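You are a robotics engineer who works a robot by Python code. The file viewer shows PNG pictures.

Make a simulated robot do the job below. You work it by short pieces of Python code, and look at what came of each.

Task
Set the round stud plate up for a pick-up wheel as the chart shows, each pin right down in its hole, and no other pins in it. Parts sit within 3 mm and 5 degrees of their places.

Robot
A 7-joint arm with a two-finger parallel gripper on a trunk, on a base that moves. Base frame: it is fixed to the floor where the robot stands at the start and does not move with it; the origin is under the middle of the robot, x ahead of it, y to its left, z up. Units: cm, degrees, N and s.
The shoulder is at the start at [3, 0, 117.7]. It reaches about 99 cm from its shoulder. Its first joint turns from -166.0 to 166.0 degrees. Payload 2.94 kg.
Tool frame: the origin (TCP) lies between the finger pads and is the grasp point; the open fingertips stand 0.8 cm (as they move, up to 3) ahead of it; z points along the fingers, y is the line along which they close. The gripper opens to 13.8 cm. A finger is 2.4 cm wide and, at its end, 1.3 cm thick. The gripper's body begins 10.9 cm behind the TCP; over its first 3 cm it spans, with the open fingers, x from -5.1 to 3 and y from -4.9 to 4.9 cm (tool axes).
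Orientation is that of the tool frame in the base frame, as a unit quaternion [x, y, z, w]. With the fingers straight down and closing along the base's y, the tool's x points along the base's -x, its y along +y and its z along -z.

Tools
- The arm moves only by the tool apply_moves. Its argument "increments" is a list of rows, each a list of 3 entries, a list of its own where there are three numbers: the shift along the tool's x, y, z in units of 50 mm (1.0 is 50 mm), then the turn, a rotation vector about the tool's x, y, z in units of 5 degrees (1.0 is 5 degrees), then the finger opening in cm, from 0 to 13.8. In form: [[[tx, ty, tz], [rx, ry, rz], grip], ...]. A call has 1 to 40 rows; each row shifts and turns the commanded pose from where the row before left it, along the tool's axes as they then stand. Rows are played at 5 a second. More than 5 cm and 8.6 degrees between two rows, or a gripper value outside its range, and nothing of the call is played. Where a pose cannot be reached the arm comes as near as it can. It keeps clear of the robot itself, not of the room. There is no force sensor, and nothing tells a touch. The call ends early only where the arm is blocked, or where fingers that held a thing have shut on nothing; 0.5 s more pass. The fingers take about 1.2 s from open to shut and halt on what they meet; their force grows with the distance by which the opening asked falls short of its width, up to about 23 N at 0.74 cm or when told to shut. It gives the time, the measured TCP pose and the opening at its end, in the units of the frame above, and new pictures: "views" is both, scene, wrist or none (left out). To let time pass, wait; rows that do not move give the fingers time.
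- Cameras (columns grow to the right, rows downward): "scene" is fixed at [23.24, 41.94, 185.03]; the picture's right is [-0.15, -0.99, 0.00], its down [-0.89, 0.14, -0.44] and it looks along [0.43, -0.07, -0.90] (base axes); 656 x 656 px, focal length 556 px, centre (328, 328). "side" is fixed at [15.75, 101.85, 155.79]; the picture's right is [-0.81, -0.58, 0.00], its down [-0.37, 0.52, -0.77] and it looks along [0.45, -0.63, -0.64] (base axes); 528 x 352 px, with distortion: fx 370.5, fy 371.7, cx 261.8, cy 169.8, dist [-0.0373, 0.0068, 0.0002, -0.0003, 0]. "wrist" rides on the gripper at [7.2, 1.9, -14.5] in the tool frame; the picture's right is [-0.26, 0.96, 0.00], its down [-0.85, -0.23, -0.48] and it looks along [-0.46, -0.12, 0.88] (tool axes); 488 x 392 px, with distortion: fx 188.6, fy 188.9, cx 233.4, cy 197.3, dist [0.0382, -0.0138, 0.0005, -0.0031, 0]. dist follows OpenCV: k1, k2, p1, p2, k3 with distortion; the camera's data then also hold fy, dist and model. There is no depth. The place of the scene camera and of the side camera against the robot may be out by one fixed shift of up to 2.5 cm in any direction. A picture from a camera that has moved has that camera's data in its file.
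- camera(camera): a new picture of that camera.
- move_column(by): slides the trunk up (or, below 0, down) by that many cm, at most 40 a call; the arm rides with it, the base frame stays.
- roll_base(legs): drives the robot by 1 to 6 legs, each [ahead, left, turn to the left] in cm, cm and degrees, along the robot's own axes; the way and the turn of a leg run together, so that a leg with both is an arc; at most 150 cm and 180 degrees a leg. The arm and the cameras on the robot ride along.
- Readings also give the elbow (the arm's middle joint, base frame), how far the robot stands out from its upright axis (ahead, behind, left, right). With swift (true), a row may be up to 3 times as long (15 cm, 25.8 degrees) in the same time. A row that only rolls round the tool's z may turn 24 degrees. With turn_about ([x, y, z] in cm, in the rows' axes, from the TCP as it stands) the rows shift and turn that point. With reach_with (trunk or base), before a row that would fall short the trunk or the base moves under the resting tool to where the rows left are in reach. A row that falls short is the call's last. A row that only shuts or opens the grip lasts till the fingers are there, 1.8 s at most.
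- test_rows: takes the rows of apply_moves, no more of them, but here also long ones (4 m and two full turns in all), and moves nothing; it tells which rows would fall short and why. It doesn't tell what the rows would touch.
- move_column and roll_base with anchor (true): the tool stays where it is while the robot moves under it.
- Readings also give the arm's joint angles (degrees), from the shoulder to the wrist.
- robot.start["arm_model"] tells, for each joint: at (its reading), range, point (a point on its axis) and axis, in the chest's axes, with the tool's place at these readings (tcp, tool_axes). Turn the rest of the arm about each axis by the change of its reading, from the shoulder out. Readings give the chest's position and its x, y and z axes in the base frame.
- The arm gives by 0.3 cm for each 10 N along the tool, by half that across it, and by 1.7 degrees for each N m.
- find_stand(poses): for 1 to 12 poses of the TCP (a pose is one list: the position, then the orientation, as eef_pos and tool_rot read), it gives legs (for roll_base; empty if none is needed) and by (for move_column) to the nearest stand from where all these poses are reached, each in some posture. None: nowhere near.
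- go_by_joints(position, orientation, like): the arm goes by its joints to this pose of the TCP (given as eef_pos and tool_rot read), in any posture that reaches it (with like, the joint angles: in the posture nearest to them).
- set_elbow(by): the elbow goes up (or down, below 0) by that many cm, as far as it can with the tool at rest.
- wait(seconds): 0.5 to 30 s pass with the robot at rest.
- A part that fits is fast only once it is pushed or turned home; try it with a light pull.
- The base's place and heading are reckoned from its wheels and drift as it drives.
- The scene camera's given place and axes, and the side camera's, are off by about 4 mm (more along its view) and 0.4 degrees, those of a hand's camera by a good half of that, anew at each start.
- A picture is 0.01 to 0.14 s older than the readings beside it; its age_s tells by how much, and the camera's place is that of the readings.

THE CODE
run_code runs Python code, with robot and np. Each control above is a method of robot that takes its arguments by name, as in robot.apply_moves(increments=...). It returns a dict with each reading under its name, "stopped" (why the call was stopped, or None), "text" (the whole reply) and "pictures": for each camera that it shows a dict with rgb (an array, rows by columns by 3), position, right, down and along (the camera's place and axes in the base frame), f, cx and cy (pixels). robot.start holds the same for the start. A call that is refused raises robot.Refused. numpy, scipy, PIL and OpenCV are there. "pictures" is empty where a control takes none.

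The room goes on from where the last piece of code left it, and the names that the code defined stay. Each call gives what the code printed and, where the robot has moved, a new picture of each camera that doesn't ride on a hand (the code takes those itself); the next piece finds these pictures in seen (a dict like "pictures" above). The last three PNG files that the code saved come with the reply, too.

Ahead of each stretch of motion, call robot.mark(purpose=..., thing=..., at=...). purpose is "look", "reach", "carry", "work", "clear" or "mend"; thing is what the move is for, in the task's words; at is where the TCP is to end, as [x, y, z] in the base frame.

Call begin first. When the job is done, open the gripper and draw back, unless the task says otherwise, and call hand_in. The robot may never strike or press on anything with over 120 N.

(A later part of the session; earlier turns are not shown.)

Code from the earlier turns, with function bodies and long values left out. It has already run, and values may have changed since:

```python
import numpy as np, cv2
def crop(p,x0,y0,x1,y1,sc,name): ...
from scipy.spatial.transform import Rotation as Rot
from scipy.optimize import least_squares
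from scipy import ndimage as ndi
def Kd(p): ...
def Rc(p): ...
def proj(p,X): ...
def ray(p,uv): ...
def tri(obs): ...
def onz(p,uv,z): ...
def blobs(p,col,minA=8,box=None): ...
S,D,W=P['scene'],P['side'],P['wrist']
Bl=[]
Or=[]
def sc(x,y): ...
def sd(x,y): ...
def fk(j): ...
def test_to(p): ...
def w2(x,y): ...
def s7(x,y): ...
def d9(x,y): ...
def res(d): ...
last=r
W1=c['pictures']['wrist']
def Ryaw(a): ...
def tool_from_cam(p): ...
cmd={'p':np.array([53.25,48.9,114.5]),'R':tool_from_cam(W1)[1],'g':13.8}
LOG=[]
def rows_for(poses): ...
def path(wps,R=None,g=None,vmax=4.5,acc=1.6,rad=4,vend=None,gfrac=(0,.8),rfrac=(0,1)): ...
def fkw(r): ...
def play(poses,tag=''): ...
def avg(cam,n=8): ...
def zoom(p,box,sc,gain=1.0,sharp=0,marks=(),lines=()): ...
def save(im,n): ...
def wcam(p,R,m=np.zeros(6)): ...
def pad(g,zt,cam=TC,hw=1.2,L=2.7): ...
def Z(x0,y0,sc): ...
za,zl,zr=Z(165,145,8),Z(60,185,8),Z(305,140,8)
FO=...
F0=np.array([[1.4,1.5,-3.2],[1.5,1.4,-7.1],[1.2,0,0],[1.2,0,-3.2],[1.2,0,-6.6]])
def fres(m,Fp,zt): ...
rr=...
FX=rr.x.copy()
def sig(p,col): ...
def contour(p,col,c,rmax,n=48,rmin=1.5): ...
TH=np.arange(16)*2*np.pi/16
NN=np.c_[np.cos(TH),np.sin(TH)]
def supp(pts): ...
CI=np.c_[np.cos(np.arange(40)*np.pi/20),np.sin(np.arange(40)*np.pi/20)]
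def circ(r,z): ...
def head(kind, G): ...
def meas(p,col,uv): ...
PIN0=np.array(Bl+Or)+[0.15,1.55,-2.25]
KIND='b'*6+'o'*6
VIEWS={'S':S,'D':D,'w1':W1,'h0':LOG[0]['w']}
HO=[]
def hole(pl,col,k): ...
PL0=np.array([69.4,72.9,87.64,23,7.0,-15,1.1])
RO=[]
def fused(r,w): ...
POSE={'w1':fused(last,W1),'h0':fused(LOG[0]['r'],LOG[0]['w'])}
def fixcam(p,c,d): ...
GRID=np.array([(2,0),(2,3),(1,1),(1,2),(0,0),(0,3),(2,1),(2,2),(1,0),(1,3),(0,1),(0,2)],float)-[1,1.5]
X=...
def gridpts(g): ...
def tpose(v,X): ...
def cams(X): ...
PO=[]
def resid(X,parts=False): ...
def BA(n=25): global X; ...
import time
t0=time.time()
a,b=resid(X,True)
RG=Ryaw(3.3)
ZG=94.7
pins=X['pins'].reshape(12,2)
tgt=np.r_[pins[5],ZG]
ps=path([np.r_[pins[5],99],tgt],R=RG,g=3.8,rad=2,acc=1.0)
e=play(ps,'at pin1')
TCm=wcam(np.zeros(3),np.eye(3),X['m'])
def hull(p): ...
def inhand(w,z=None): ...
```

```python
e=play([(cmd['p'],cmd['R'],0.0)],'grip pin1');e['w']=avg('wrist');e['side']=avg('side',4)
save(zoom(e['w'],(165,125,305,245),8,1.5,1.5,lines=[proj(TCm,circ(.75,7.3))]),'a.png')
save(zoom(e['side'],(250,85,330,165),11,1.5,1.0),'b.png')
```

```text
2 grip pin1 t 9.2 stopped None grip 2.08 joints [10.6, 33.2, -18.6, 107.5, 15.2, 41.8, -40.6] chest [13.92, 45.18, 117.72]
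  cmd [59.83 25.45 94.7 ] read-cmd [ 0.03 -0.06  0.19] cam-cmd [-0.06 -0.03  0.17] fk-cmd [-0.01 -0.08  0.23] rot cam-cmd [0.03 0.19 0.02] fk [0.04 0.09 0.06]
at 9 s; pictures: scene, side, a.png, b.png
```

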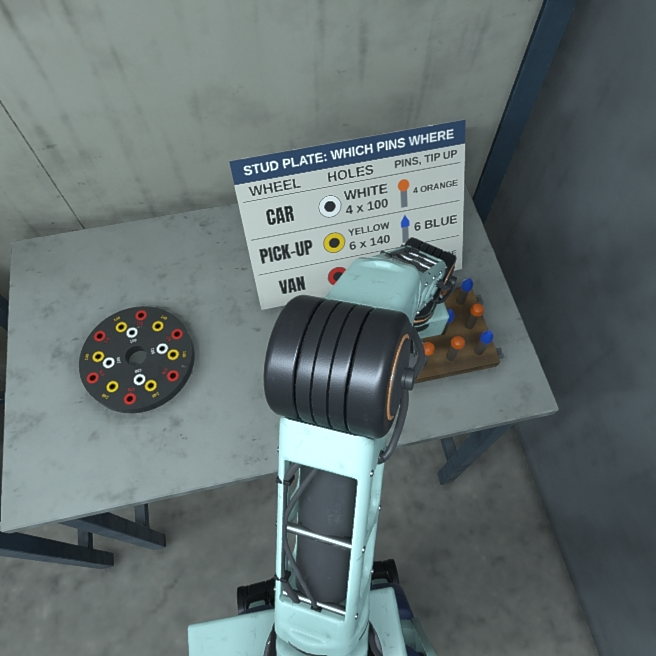

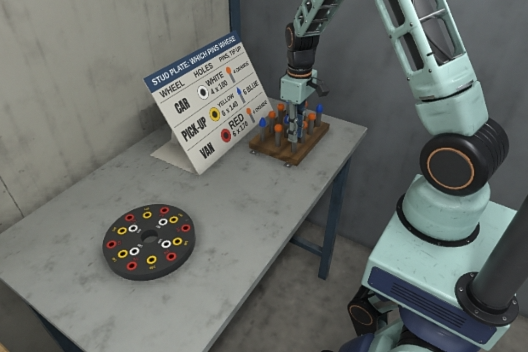

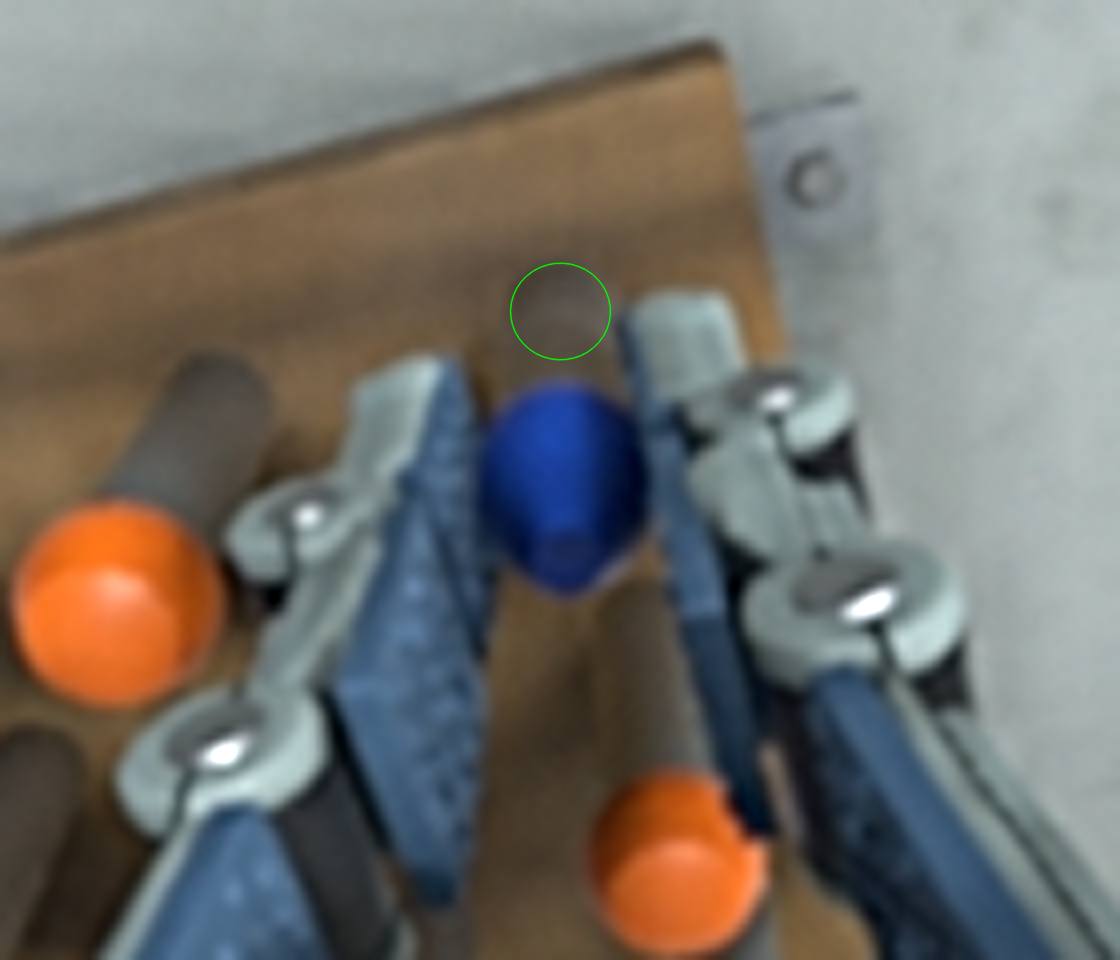

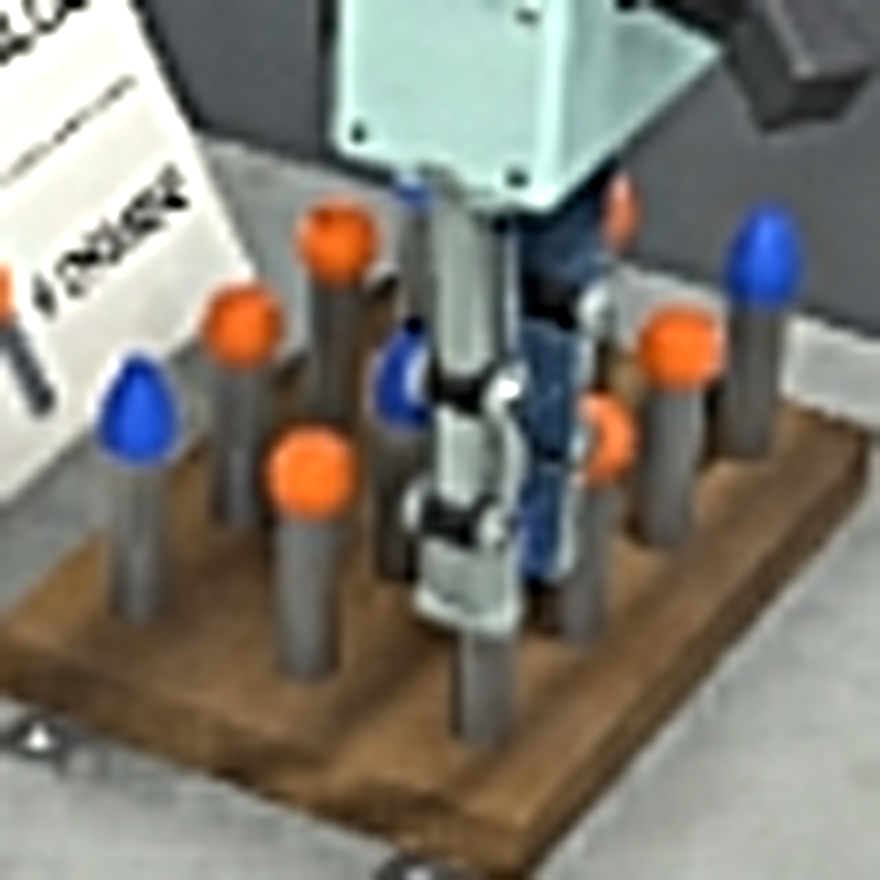

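```python
h=hole(X['pl'],'y',1);tgt=np.r_[h[:2],98.4]
ps=path([np.r_[cmd['p'][:2],102.5],np.r_[h[:2],102.5],tgt],R=RG,g=0,rad=[(3.5,6),(8,3)],acc=1.0)
print(len(ps),robot.test_rows(increments=rows_for(ps))['text'])
robot.mark(purpose="carry",thing="blue pin",at=tgt.tolist())
e=play(ps,'over y1');e['w']=avg('wrist');e['side']=avg('side');e['scene']=avg('scene',4)
save(zoom(e['w'],(165,105,305,235),8,1.7,1.5,lines=[proj(TCm,circ(.75,7.3))]),'a.png')
save(zoom(e['side'],(85,170,205,285),9,1.5,1.0),'b.png')
save(zoom(e['scene'],(50,280,200,420),7,1.5,1.0),'c.png')
```

```text
19 every row is in reach
3 over y1 t 13.5 stopped None grip 2.08 joints [-38.1, 53.2, -12.7, 61.4, 11.0, 66.5, 23.2] chest [14.0, 45.18, 117.7]
  cmd [70.98 79.59 98.4 ] read-cmd [ 0.16 -0.05  0.04] cam-cmd [ 0.08 -0.15  0.07] fk-cmd [ 0.2  -0.24  0.1 ] rot cam-cmd [-0.02 -0.02  0.02] fk [-0.07 -0.01  0.03]
at 14 s; pictures: scene, side, a.png, b.png, c.png
```

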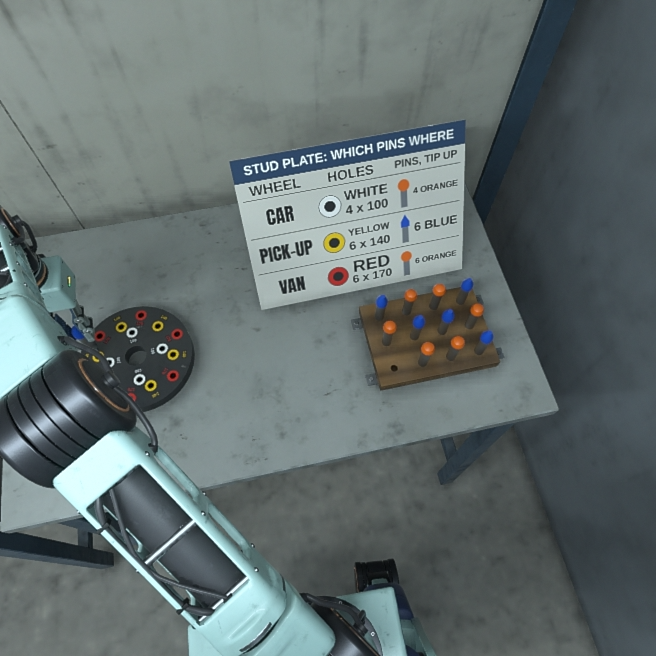

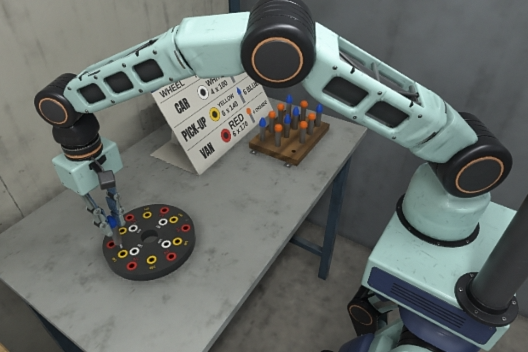

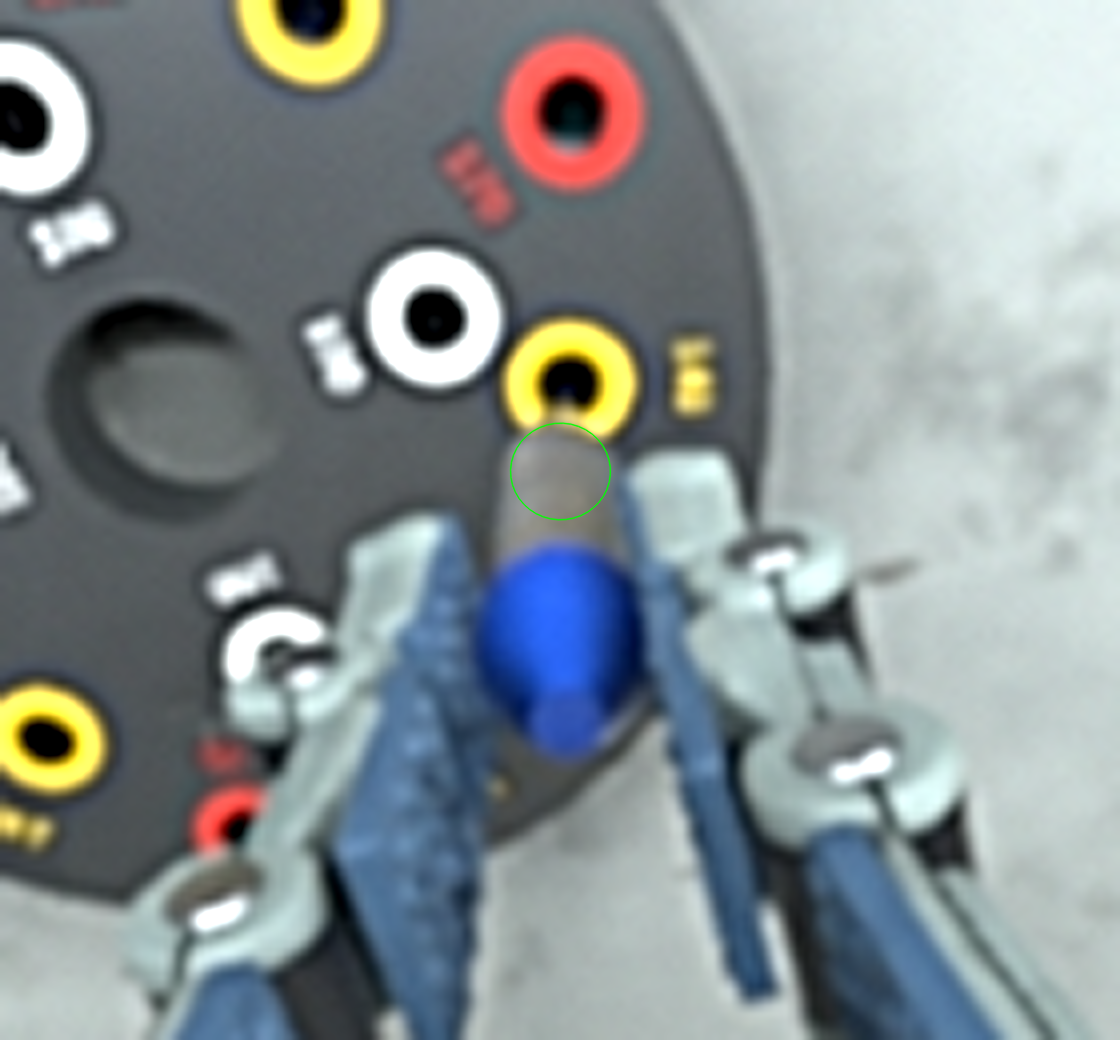

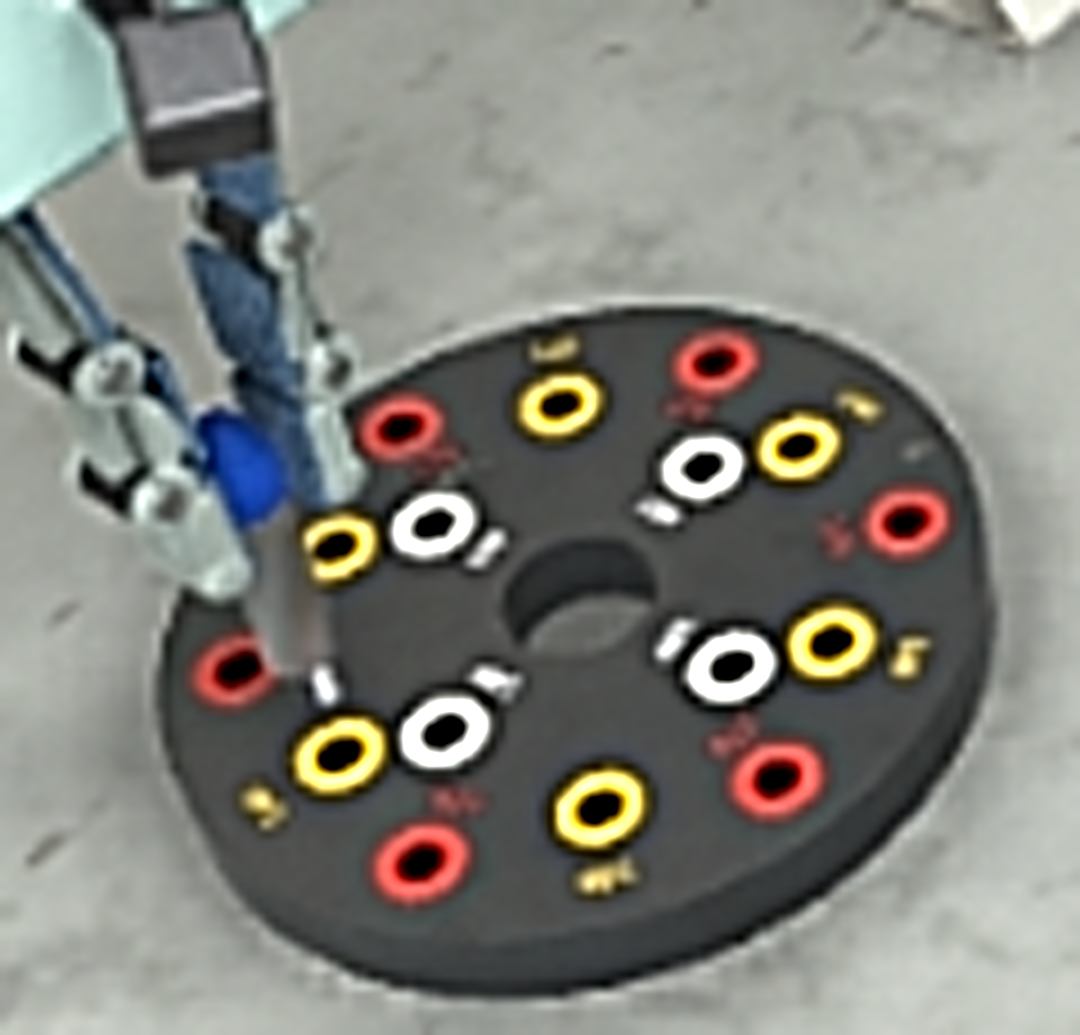

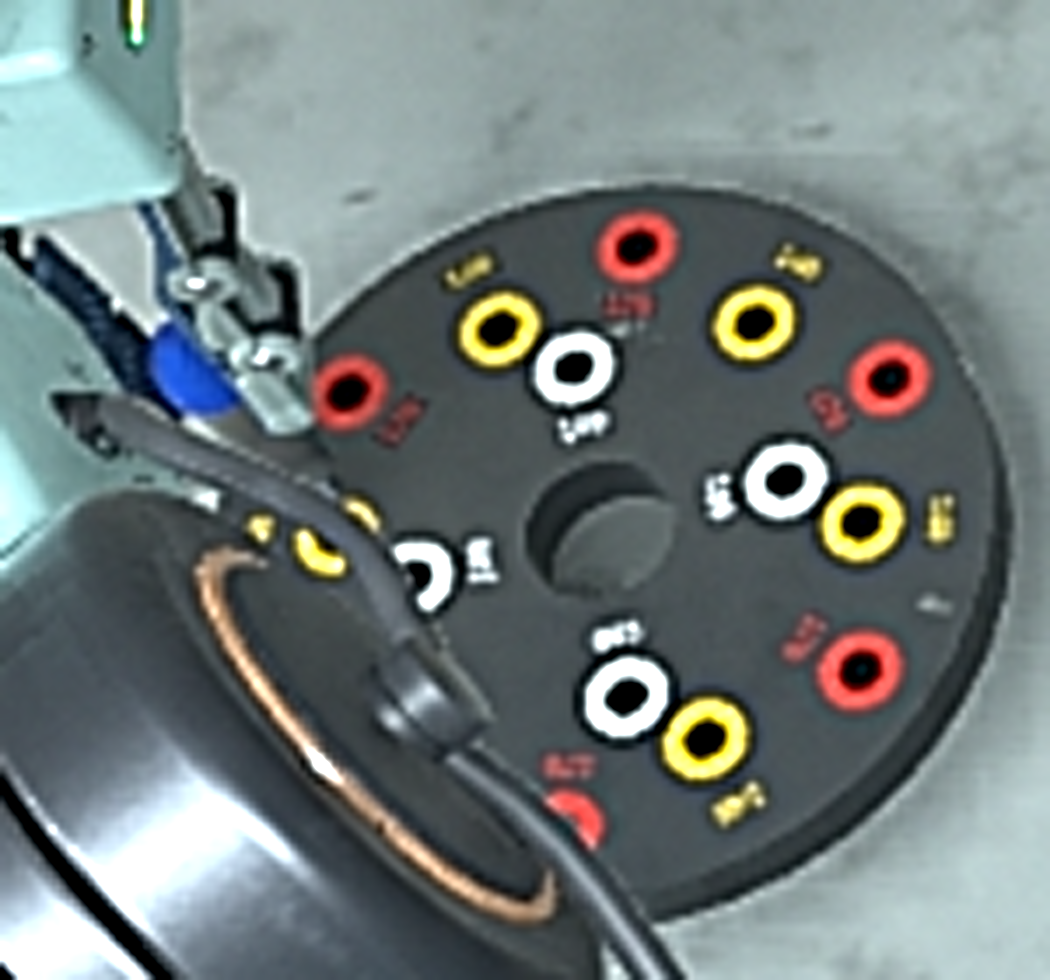

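```python
def add_view(name,e,heads=(),rings=()):
    VIEWS[name]=e['w'];POSE[name]=fused(e['r'],e['w']);cam=wcam(*POSE[name],X['m']);pins=X['pins'].reshape(12,2)
    for i in heads: HO.append((name,i,meas(e['w'],KIND[i],proj(cam,np.r_[pins[i],X['zh']+.7])[0])))
    for col,k in rings: RO.append((name,col,k,meas(e['w'],col,proj(cam,hole(X['pl'],col,k))[0])))
add_view('g0',LOG[1],heads=[4,5,9,10])
add_view('p0',LOG[3],rings=[('y',2),('y',3),('y',4),('y',5),('r',1),('r',2),('r',3),('r',4)])
zs=Z(85,170,9)
PO+=[('p0',2.08,1,1,1,zs(113,377)),('p0',2.08,1,1,-1,zs(293,240)),('p0',2.08,0,1,1,zs(170,497)),('p0',2.08,0,1,-1,zs(336,366))]
zw=Z(165,105,8)
FO+=[(0,1,2.08,1,zw(766,549)),(1,1,2.08,1,zw(846,744)),(1,1,2.08,-1,zw(212,894))]
_res0=resid
def resid(X,parts=False):
    if parts: return _res0(X,True)
    Dc=fixcam(D,X['c'],X['D']);Fp=X['F'][:15].reshape(5,3);o=[]
    for v,g,i,xs,ys,uv in PO:
        p,R=tpose(v,X);o.append((proj(Dc,p+R@[xs*Fp[i,0],ys*(g/2+Fp[i,1]),Fp[i,2]+X['F'][15]])[0]-uv)/.3)
    return np.concatenate([_res0(X)]+o)
BA(30);print(resid(X)[-8:]*.3,X['F'])
a,b=resid(X,True)
for (v,i,h),r_ in zip(HO,a):
    if v in('g0','h0'): print(v,i,r_@NN/8,r_.std().round(2),end=' | ')
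for (v,c_,i,h),r_ in zip(RO,b):
    if v=='p0': print(v,c_,i,r_@NN/8,r_.std().round(2),end=' | ')
pins=X['pins'].reshape(12,2);C=cams(X);TCm=wcam(np.zeros(3),np.eye(3),X['m'])
p,R=tpose('g0',X);print('\npin in tool at grasp',R.T@(np.r_[pins[5],X['zh']]-p),R.T@(np.r_[pins[5],X['pl'][2]]-p))
p,R=tpose('p0',X);print('hole in tool',R.T@(hole(X['pl'],'y',1)-p),p-cmd['p'],Rot.from_matrix(R@RG.T).as_rotvec(degrees=True))
def pinlines(cam,p,R,o=(0,0),zs=7.4,ze=9.3):
    o=np.r_[o,0]
    return [hull(proj(cam,(q+o)@R.T+p)) for q in(np.r_[circ(1.05,1.6),circ(1.05,1.2),circ(.35,-.8)],np.r_[circ(.8,1.6),circ(.8,zs)],np.r_[circ(.45,zs),circ(.45,ze)])]
e=LOG[3]
save(np.hstack([zoom(e['side'],(100,208,136,264),16,1.6,1.0),zoom(e['side'],(100,208,136,264),16,1.6,1.0,lines=pinlines(C['D'],p,R)+[proj(C['D'],circ(.5,0)+hole(X['pl'],'y',1))])]),'a.png')
save(np.hstack([zoom(e['w'],(217,140,253,204),16,1.7,1.5),zoom(e['w'],(217,140,253,204),16,1.7,1.5,lines=pinlines(C['p0'],p,R)+[proj(C['p0'],circ(.5,0)+hole(X['pl'],'y',1))])]),'b.png')
```

```text
c [ 0.55  1.37 -1.83 -0.07]
S [ 0.21 -0.06 -0.02  0.11  0.13 -0.22]
D [-0.21  0.06  0.02  0.14  0.19 -0.01]
m [-0.21 -0.14 -0.02  0.05 -0.06  0.07]
zh [93.13]
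G [0.94 0.79 0.49 2.08 0.86 1.3  1.05 0.45]
pl [ 70.04  72.67  87.38  22.59   6.99 -15.     1.01]
eb [0.42 0.42 0.51]
grid [65.81 17.54  3.31  5.46  5.47]
dw1 [-0.02  0.02  0.06 -0.02  0.01  0.02]
dh0 [ 0.   -0.03 -0.01  0.01 -0.02  0.01]
dg0 [ 0.01  0.06 -0.03 -0.01 -0.   -0.03]
dp0 [ 0.02 -0.04 -0.    0.03  0.02  0.03]
rms 0.29068487390382486 0.16480232002524092
[-0.02  0.11  0.24 -0.04 -0.16  0.5  -0.05  0.25] [ 1.39  1.33 -3.81  1.36  1.43 -7.74  1.17  0.05  0.    1.1   0.2  -3.24  1.47 -0.05 -7.72  2.88]
h0 0 [ 0.04 -0.01] 0.28 | h0 1 [0.2  0.13] 0.27 | h0 4 [0.06 0.  ] 0.28 | h0 5 [-0.08 -0.06] 0.15 | h0 7 [-0.08  0.11] 0.21 | h0 8 [0.03 0.04] 0.09 | h0 9 [-0.1  -0.07] 0.18 | h0 10 [ 0.14 -0.05] 0.19 | h0 11 [-0.1  -0.04] 0.18 | g0 4 [-0.21 -0.03] 0.59 | g0 5 [ 0.27 -0.04] 0.29 | g0 9 [0.02 0.03] 0.16 | g0 10 [-0.26  0.07] 0.28 | p0 y 2 [-0.08  0.07] 0.09 | p0 y 3 [0.05 0.02] 0.11 | p0 y 4 [ 0.07 -0.01] 0.13 | p0 y 5 [0.04 0.01] 0.08 | p0 r 1 [-0.1   0.02] 0.09 | p0 r 2 [-0.01 -0.03] 0.09 | p0 r 3 [ 0.03 -0.01] 0.11 | p0 r 4 [ 0.04 -0.06] 0.11 | 
pin in tool at grasp [-0.07 -0.02  1.73] [-0.09 -0.03  7.48]
hole in tool [ 0.17  0.21 11.09] [ 0.15 -0.18  0.07] [-0.02  0.01  0.05]
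at 14 s; pictures: a.png, b.png
```

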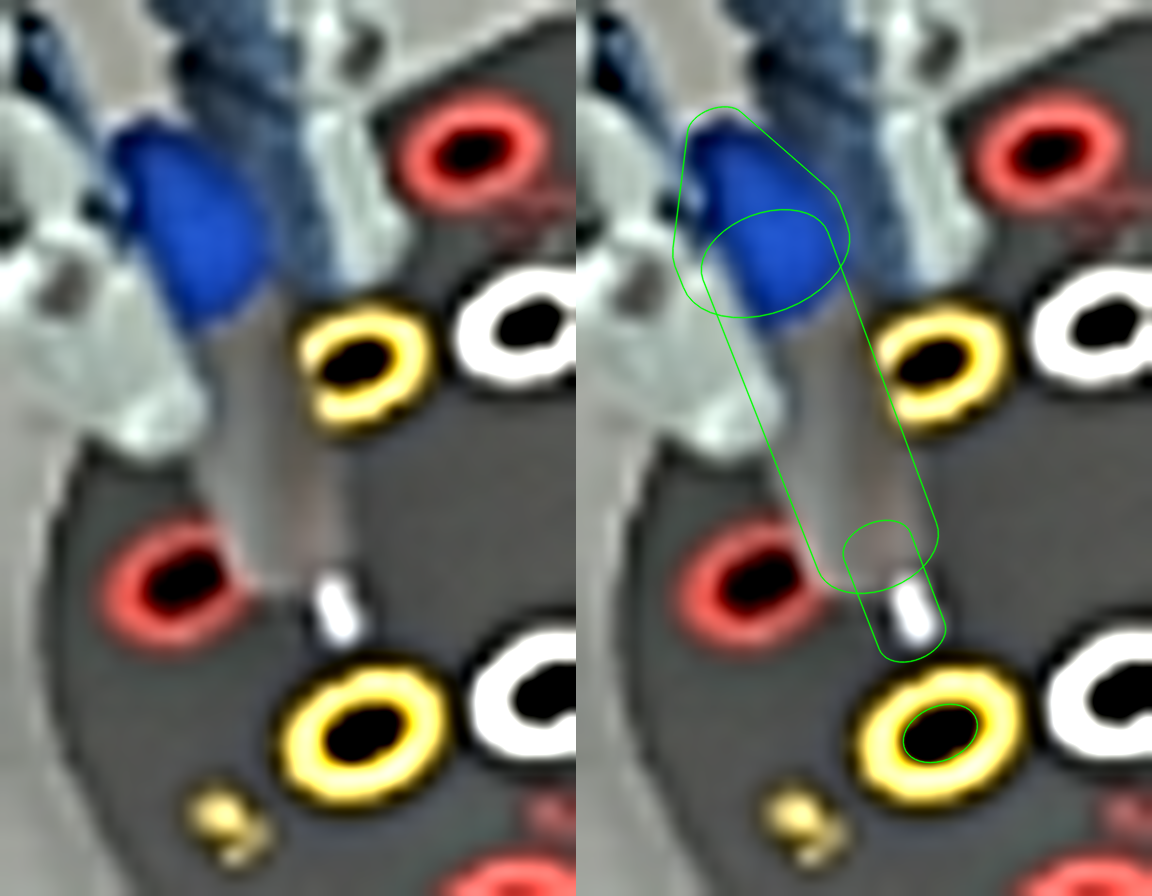

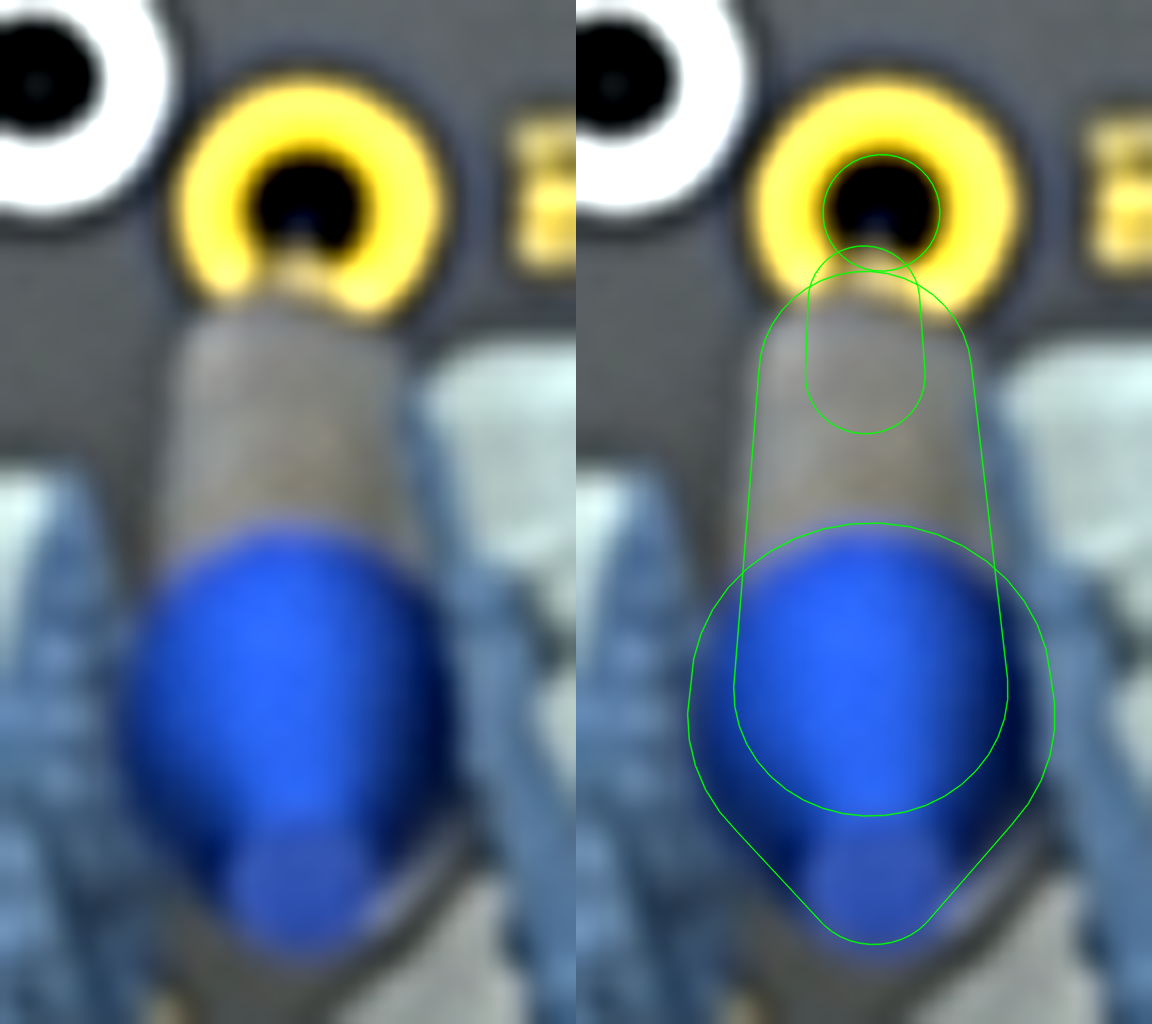

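```python
def plate_fix(e,rings=None,verbose=True):
    """tool pose refined against the plate's rings in the wrist picture"""
    p,R=fused(e['r'],e['w']);cam=wcam(p,R,X['m']);ob=[]
    for col,k in rings or [(c_,k) for c_ in 'yr' for k in range(6)]:
        ring=circ(X['pl'][6],0)+hole(X['pl'],col,k);uv=proj(cam,ring)
        try: h=meas(e['w'],col,uv.mean(0))
        except Exception: continue
        d=supp(uv)+X['eb'][2]-h;t=d@NN/8
        if np.linalg.norm(t)<5 and np.abs(d-NN@t).max()<.55: ob.append((ring,h,(col,k)))
    mk=lambda d:(p+d[:3],Rot.from_rotvec(d[3:],degrees=True).as_matrix()@R)
    f=lambda d:np.concatenate([(supp(proj(wcam(*mk(d),X['m']),ring))+X['eb'][2]-h)/.3 for ring,h,_ in ob]+[d/[.3,.3,.07,.07,.07,.2]])
    r=least_squares(f,np.zeros(6),loss='soft_l1')
    if verbose: print('  rings',[o[2] for o in ob],'d',r.x,'rms',(r.fun.std()*.3).round(2))
    e['pose']=mk(r.x);return e['pose']
def show(e,k,o=(0,0),name='a.png',zs=7.48):
    p,R=e['pose'];cw=wcam(p,R,X['m']);h=hole(X['pl'],'y',k);ims=[]
    for pic,cam,g in((e['side'],C['D'],1.6),(e['w'],cw,1.7)):
        c=proj(cam,p+R@[0,0,4.8])[0].round().astype(int);box=(c[0]-16,c[1]-28,c[0]+16,c[1]+36)
        ims+=[zoom(pic,box,12,g,1.2),zoom(pic,box,12,g,1.2,lines=pinlines(cam,p,R,o,zs,zs+1.9)+[proj(cam,circ(.5,0)+h)])]
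    save(np.hstack(ims),name)
tgt=cmd['p']+cmd['R']@[.25,.22,1.35]
robot.mark(purpose="carry",thing="blue pin",at=tgt.tolist())
e=play(path([tgt],acc=.6),'mouth y1');e['w']=avg('wrist');e['side']=avg('side')
p,R=plate_fix(e);print('hole in tool',R.T@(hole(X['pl'],'y',1)-p));show(e,1,(-.08,0))
```

```text
4 mouth y1 t 14.5 stopped None grip 2.08 joints [-38.5, 53.8, -12.5, 62.6, 11.1, 64.7, 23.4] chest [14.01, 45.19, 117.7]
  cmd [70.71 79.79 97.05] read-cmd [ 0.01 -0.16 -0.09] cam-cmd [ 0.08 -0.18 -0.03] fk-cmd [ 0.09 -0.13  0.07] rot cam-cmd [-0.1  -0.09  0.09] fk [-0.05  0.01  0.1 ]
  rings [('y', 2), ('y', 3), ('y', 4), ('y', 5), ('r', 1), ('r', 2), ('r', 3), ('r', 4)] d [ 0.04 -0.11  0.11  0.02  0.04 -0.04] rms 0.14
hole in tool [-0.15  0.08  9.76]
at 15 s; pictures: scene, side, a.png
```

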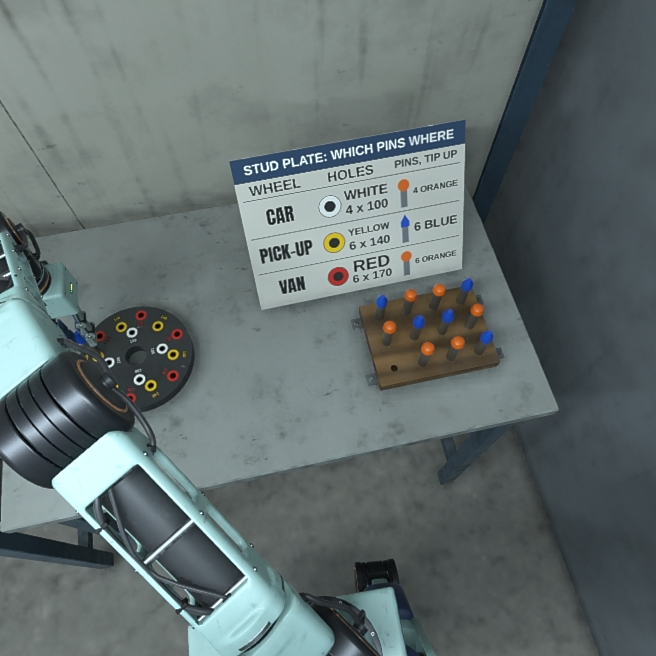

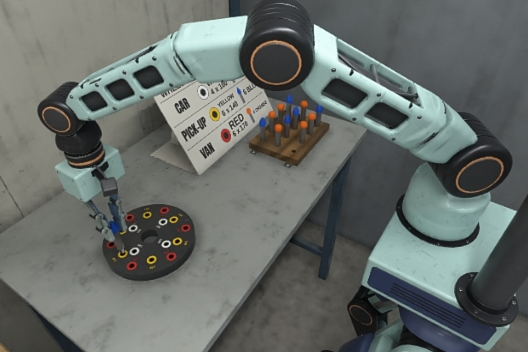

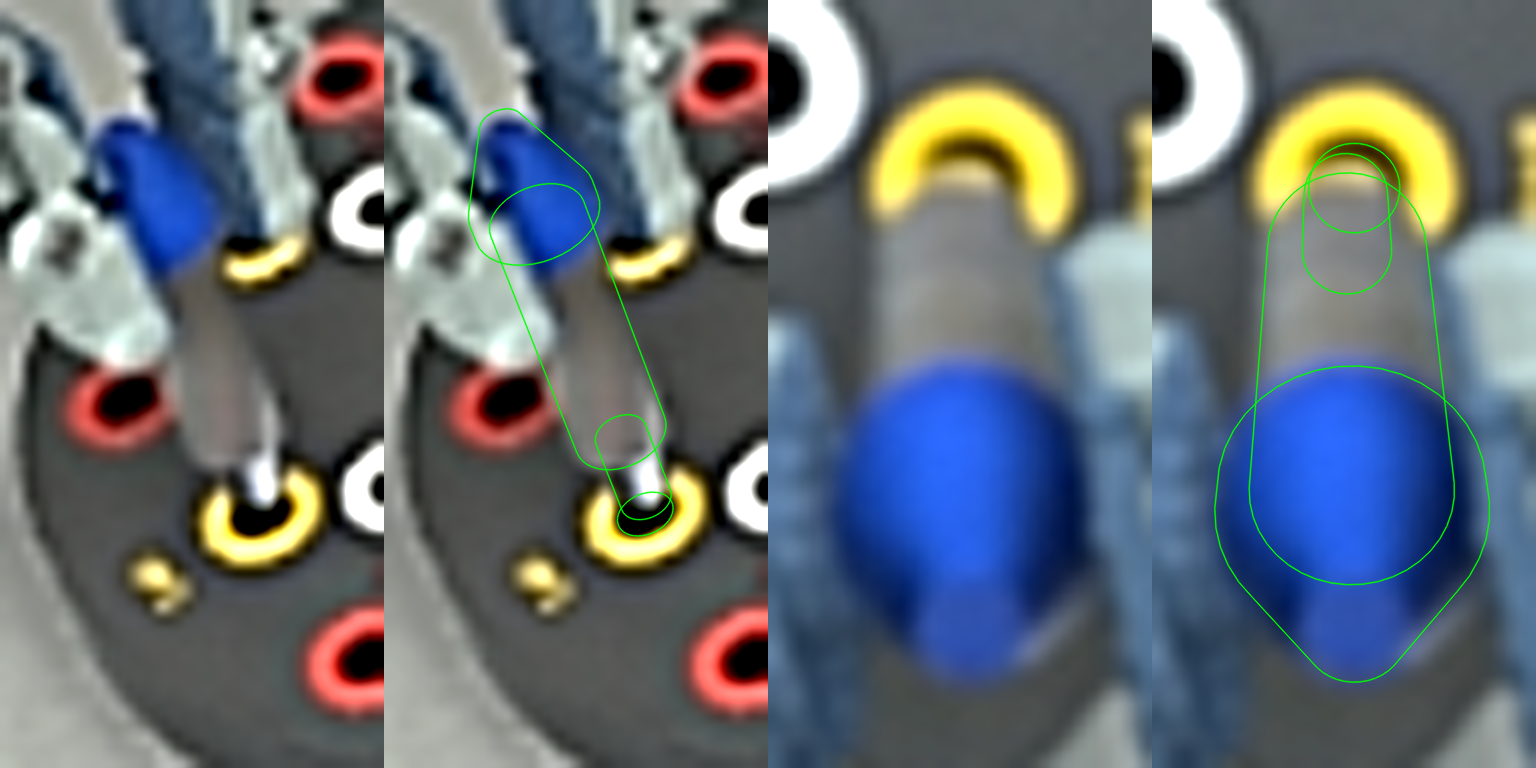

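```python
a_=cmd['p']+cmd['R']@[-.04,.08,.2];tgt=cmd['p']+cmd['R']@[-.04,.08,1.2]
robot.mark(purpose="carry",thing="blue pin",at=tgt.tolist())
e=play(path([a_,tgt],acc=.3,vmax=.4,rad=.05),'half y1');e['w']=avg('wrist');e['side']=avg('side')
p,R=plate_fix(e);print('hole in tool',R.T@(hole(X['pl'],'y',1)-p));show(e,1,(-.08,0))
def headuv(w):
    s_=sig(w,'b')[160:210,212:258];im=w.get('f32',w['rgb']).astype(float)[160:210,212:258]
    m=np.clip(((im[...,2]-im[...,1])/(im[...,2]+10)-.36)/.1,0,1);yy,xx=np.mgrid[160:210,212:258]
    return np.array([(m*xx).sum()/m.sum(),(m*yy).sum()/m.sum(),m.sum()])
for q in LOG[1:]: print(q['tag'],headuv(q['w']))
```

```text
5 half y1 t 15.8 stopped None grip 2.08 joints [-38.5, 54.7, -12.4, 62.8, 11.2, 63.6, 23.5] chest [14.01, 45.19, 117.7]
  cmd [70.75 79.88 95.85] read-cmd [-0.11 -0.16 -0.02] cam-cmd [ 0.02 -0.13 -0.11] fk-cmd [ 0.08 -0.16  0.15] rot cam-cmd [-0.13  0.03  0.03] fk [-0.09 -0.02 -0.02]
  rings [('y', 2), ('y', 3), ('y', 4), ('y', 5), ('r', 1), ('r', 2), ('r', 3), ('r', 4)] d [ 0.01 -0.05  0.14  0.03  0.04  0.05] rms 0.14
hole in tool [-0.2  -0.08  8.61]
at pin1 [234.57 184.87 366.75]
grip pin1 [234.68 184.69 350.87]
over y1 [234.43 184.96 379.58]
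mouth y1 [234.48 184.93 382.36]
half y1 [234.5  185.03 380.63]
at 16 s; pictures: scene, side, a.png
```

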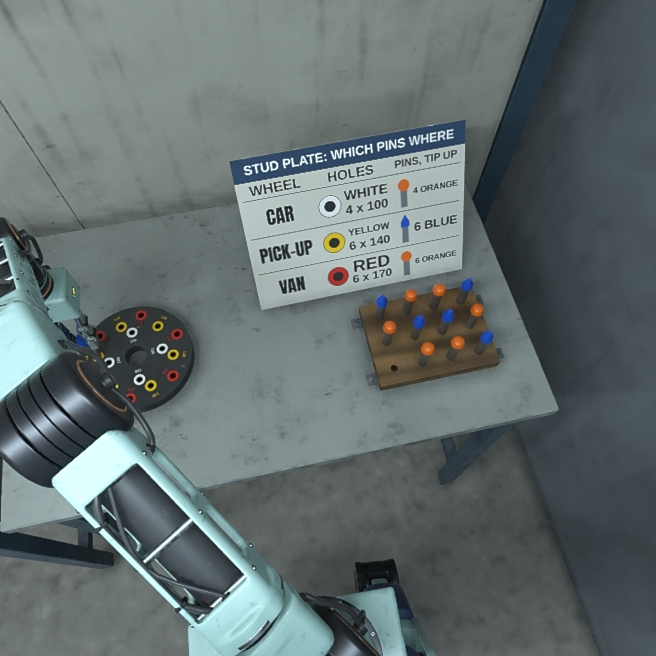

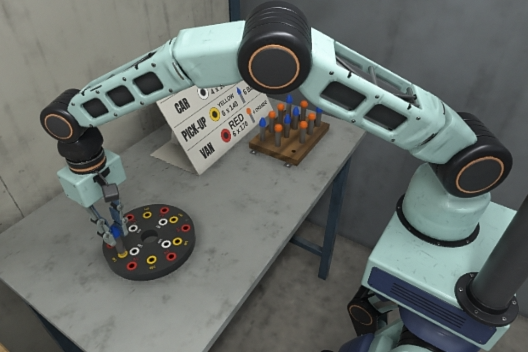

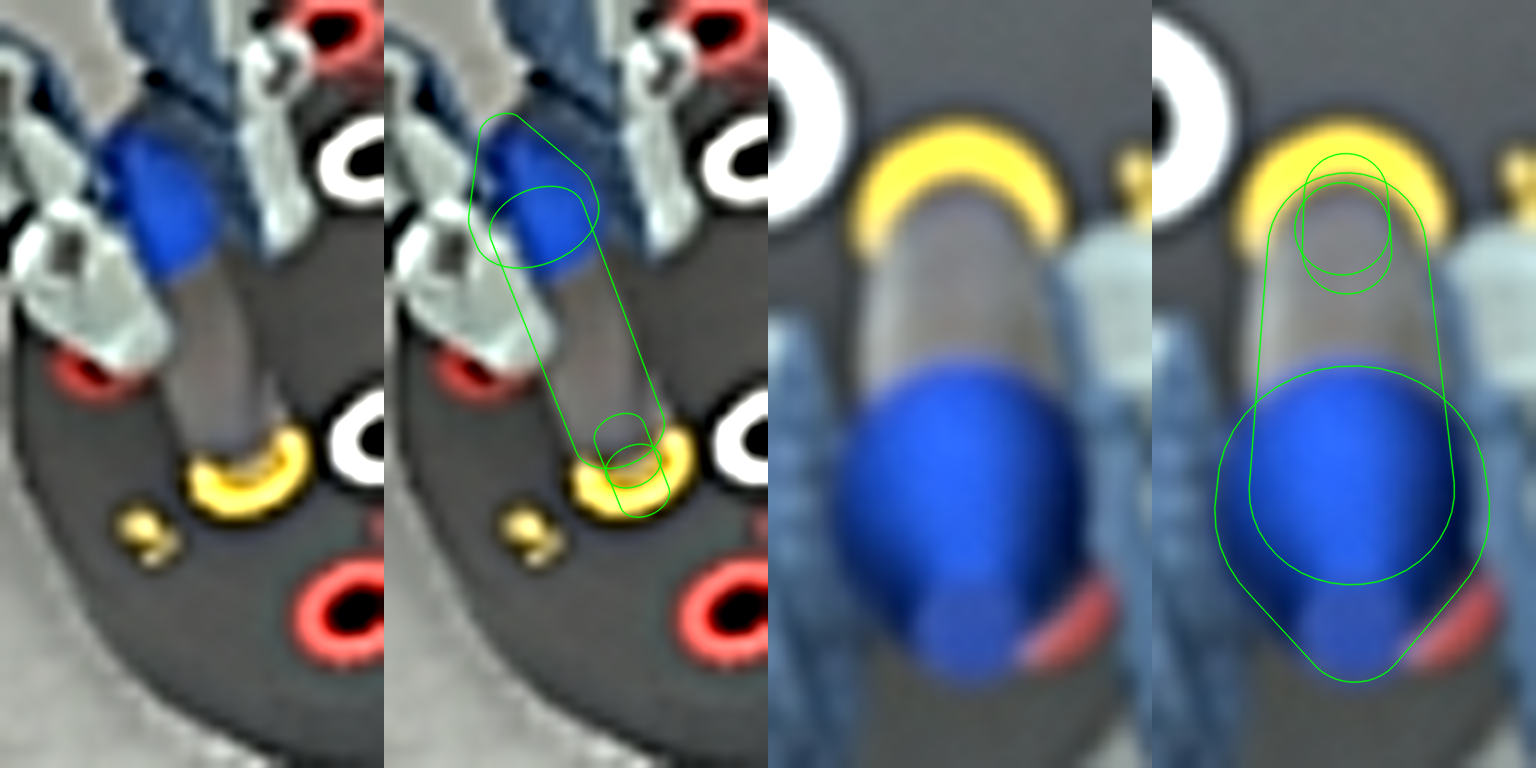

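```python
tgt=cmd['p']+cmd['R']@[-.07,-.06,1.4]
robot.mark(purpose="work",thing="blue pin",at=tgt.tolist())
e=play(path([tgt],acc=.3,vmax=.5),'seat y1');e['w']=avg('wrist');e['side']=avg('side')
p,R=plate_fix(e);print('hole in tool',R.T@(hole(X['pl'],'y',1)-p),headuv(e['w']));show(e,1,(-.08,0))
```

```text
6 seat y1 t 16.9 stopped None grip 2.08 joints [-38.3, 55.7, -12.2, 62.8, 11.3, 62.5, 23.4] chest [13.89, 45.03, 117.67]
  cmd [70.82 79.82 94.45] read-cmd [ 0.05 -0.19  0.51] cam-cmd [ 0.01 -0.07  0.33] fk-cmd [ 0.07 -0.25  0.47] rot cam-cmd [-0.07 -0.13  0.03] fk [ 0.02 -0.13 -0.05]
  rings [('y', 2), ('y', 3), ('y', 4), ('y', 5), ('r', 1), ('r', 2), ('r', 3), ('r', 4)] d [-0.03  0.02  0.04  0.04  0.06  0.08] rms 0.14
hole in tool [-0.11 -0.07  7.54] [234.58 185.24 390.78]
at 17 s; pictures: scene, side, a.png
```

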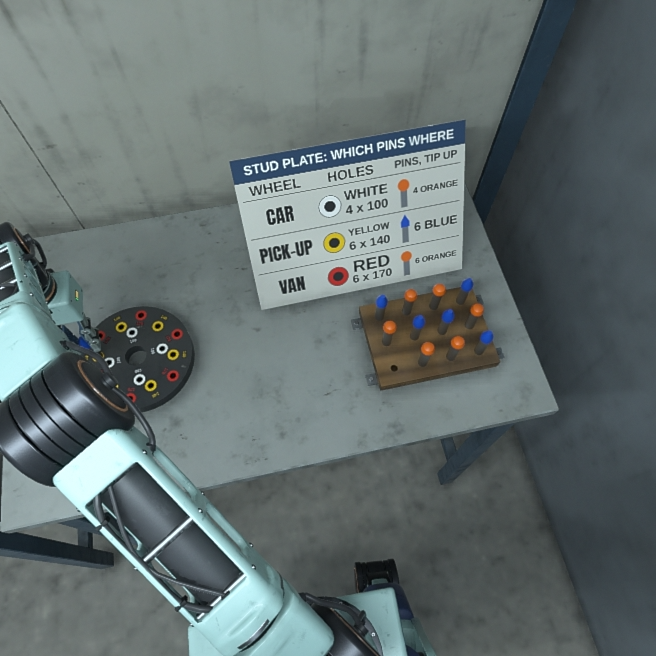

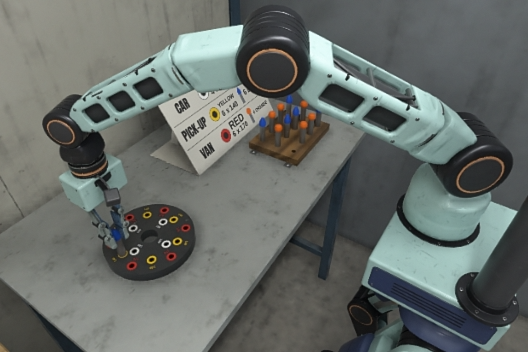

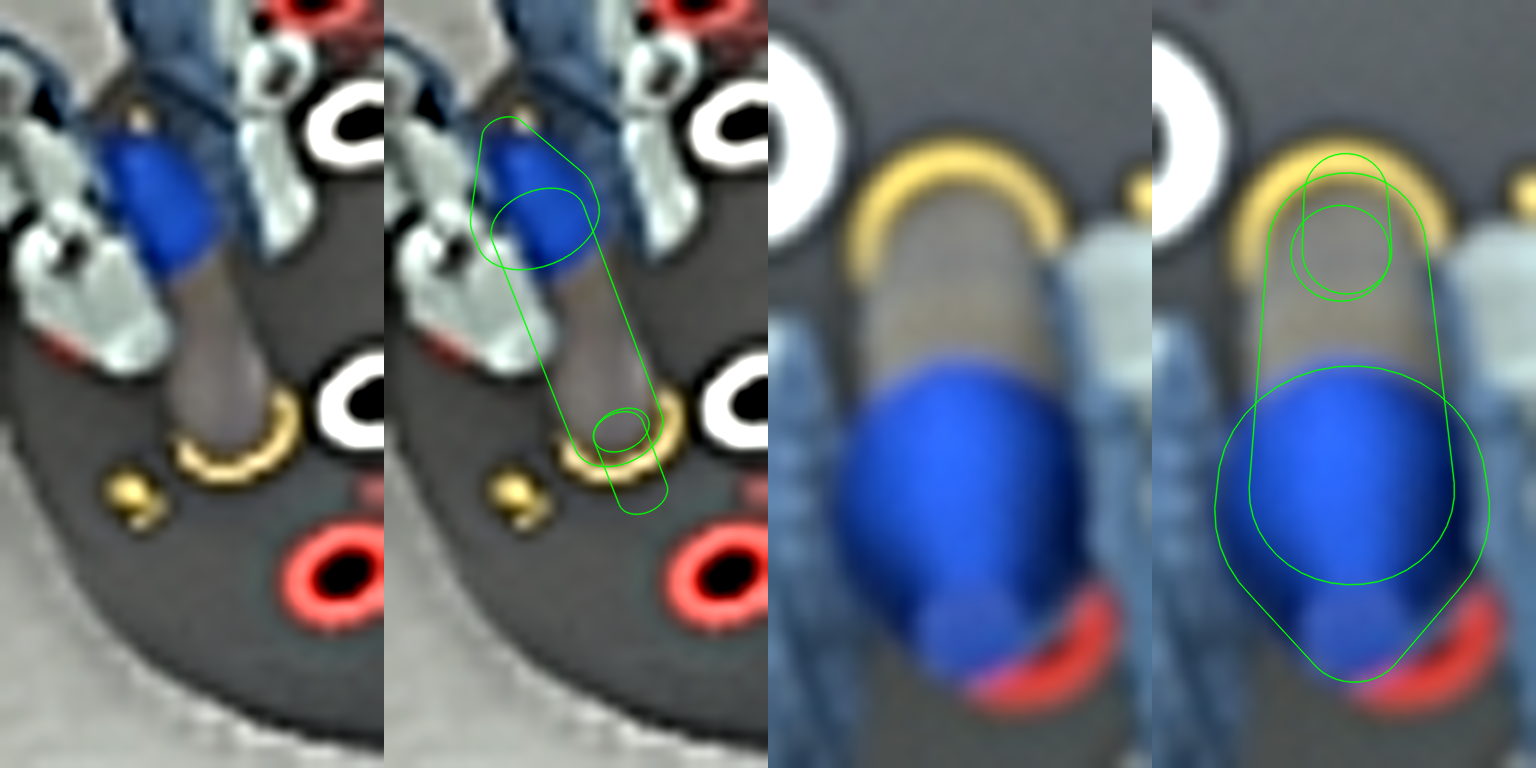

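```python
def ringprof(pic,cam,h,angs):
    s_=sig(pic,'y');out=[]
    for a in np.radians(angs):
        rs=np.arange(0,1.8,.02);q=proj(cam,h+np.c_[rs*np.cos(a),rs*np.sin(a),0*rs]);v=ndi.map_coordinates(s_,[q[:,1],q[:,0]],order=1)
        v=np.clip(v-8,0,None);out.append((v.sum()*.02,(v@rs)/(v.sum()+1e-9)))
    return np.array(out).T
h=hole(X['pl'],'y',1)
print(ringprof(e['w'],wcam(p,R,X['m']),h,np.arange(-90,91,30)+168));print(ringprof(e['side'],C['D'],h,np.arange(-90,91,30)+157))
print('free',ringprof(e['w'],wcam(p,R,X['m']),hole(X['pl'],'y',2),[0,90,180]),ringprof(e['side'],C['D'],hole(X['pl'],'y',2),[67,157,247]))
tgt=cmd['p']+[0,0,.65]
robot.mark(purpose="work",thing="blue pin",at=tgt.tolist())
e=play(path([tgt],acc=.3,vmax=.5),'pull y1');e['w']=avg('wrist');e['side']=avg('side')
p,R=plate_fix(e);print('hole in tool',R.T@(hole(X['pl'],'y',1)-p),headuv(e['w']));show(e,1,(-.08,0))
print(ringprof(e['w'],wcam(p,R,X['m']),h,np.arange(-90,91,30)+168));print(ringprof(e['side'],C['D'],h,np.arange(-90,91,30)+157))
```

```text
[[ 0.01 11.36 14.7  19.41 20.44 16.06  7.54]
 [ 0.83  0.94  0.92  0.92  0.9   0.89  0.91]]
[[ 9.67 13.98 16.55 18.33 20.15 19.21 14.73]
 [ 0.95  0.9   0.89  0.89  0.88  0.86  0.87]]
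free [[57.64 58.75 62.03]
 [ 0.78  0.79  0.78]] [[67.7  78.3  67.52]
 [ 0.75  0.82  0.74]]
7 pull y1 t 18.0 stopped None grip 2.08 joints [-38.2, 55.5, -12.1, 62.5, 11.2, 63.1, 23.4] chest [13.9, 45.24, 117.59]
  cmd [70.82 79.82 95.1 ] read-cmd [ 0.14 -0.1  -0.08] cam-cmd [ 0.2  -0.13  0.11] fk-cmd [ 0.05 -0.05  0.04] rot cam-cmd [-0.02  0.05 -0.02] fk [-0.02  0.07  0.  ]
  rings [('y', 2), ('y', 3), ('y', 4), ('y', 5), ('r', 1), ('r', 2), ('r', 3), ('r', 4)] d [-0.04 -0.06 -0.06  0.06  0.07  0.08] rms 0.15
hole in tool [-0.06 -0.07  7.68] [234.62 185.36 393.74]
[[ 2.37 16.34 20.5  24.14 25.24 18.34  8.61]
 [ 0.92  0.93  0.91  0.89  0.88  0.88  0.89]]
[[11.93 21.22 29.18 37.3  37.22 28.79 18.49]
 [ 0.91  0.85  0.83  0.85  0.83  0.8   0.83]]
at 18 s; pictures: scene, side, a.png
```

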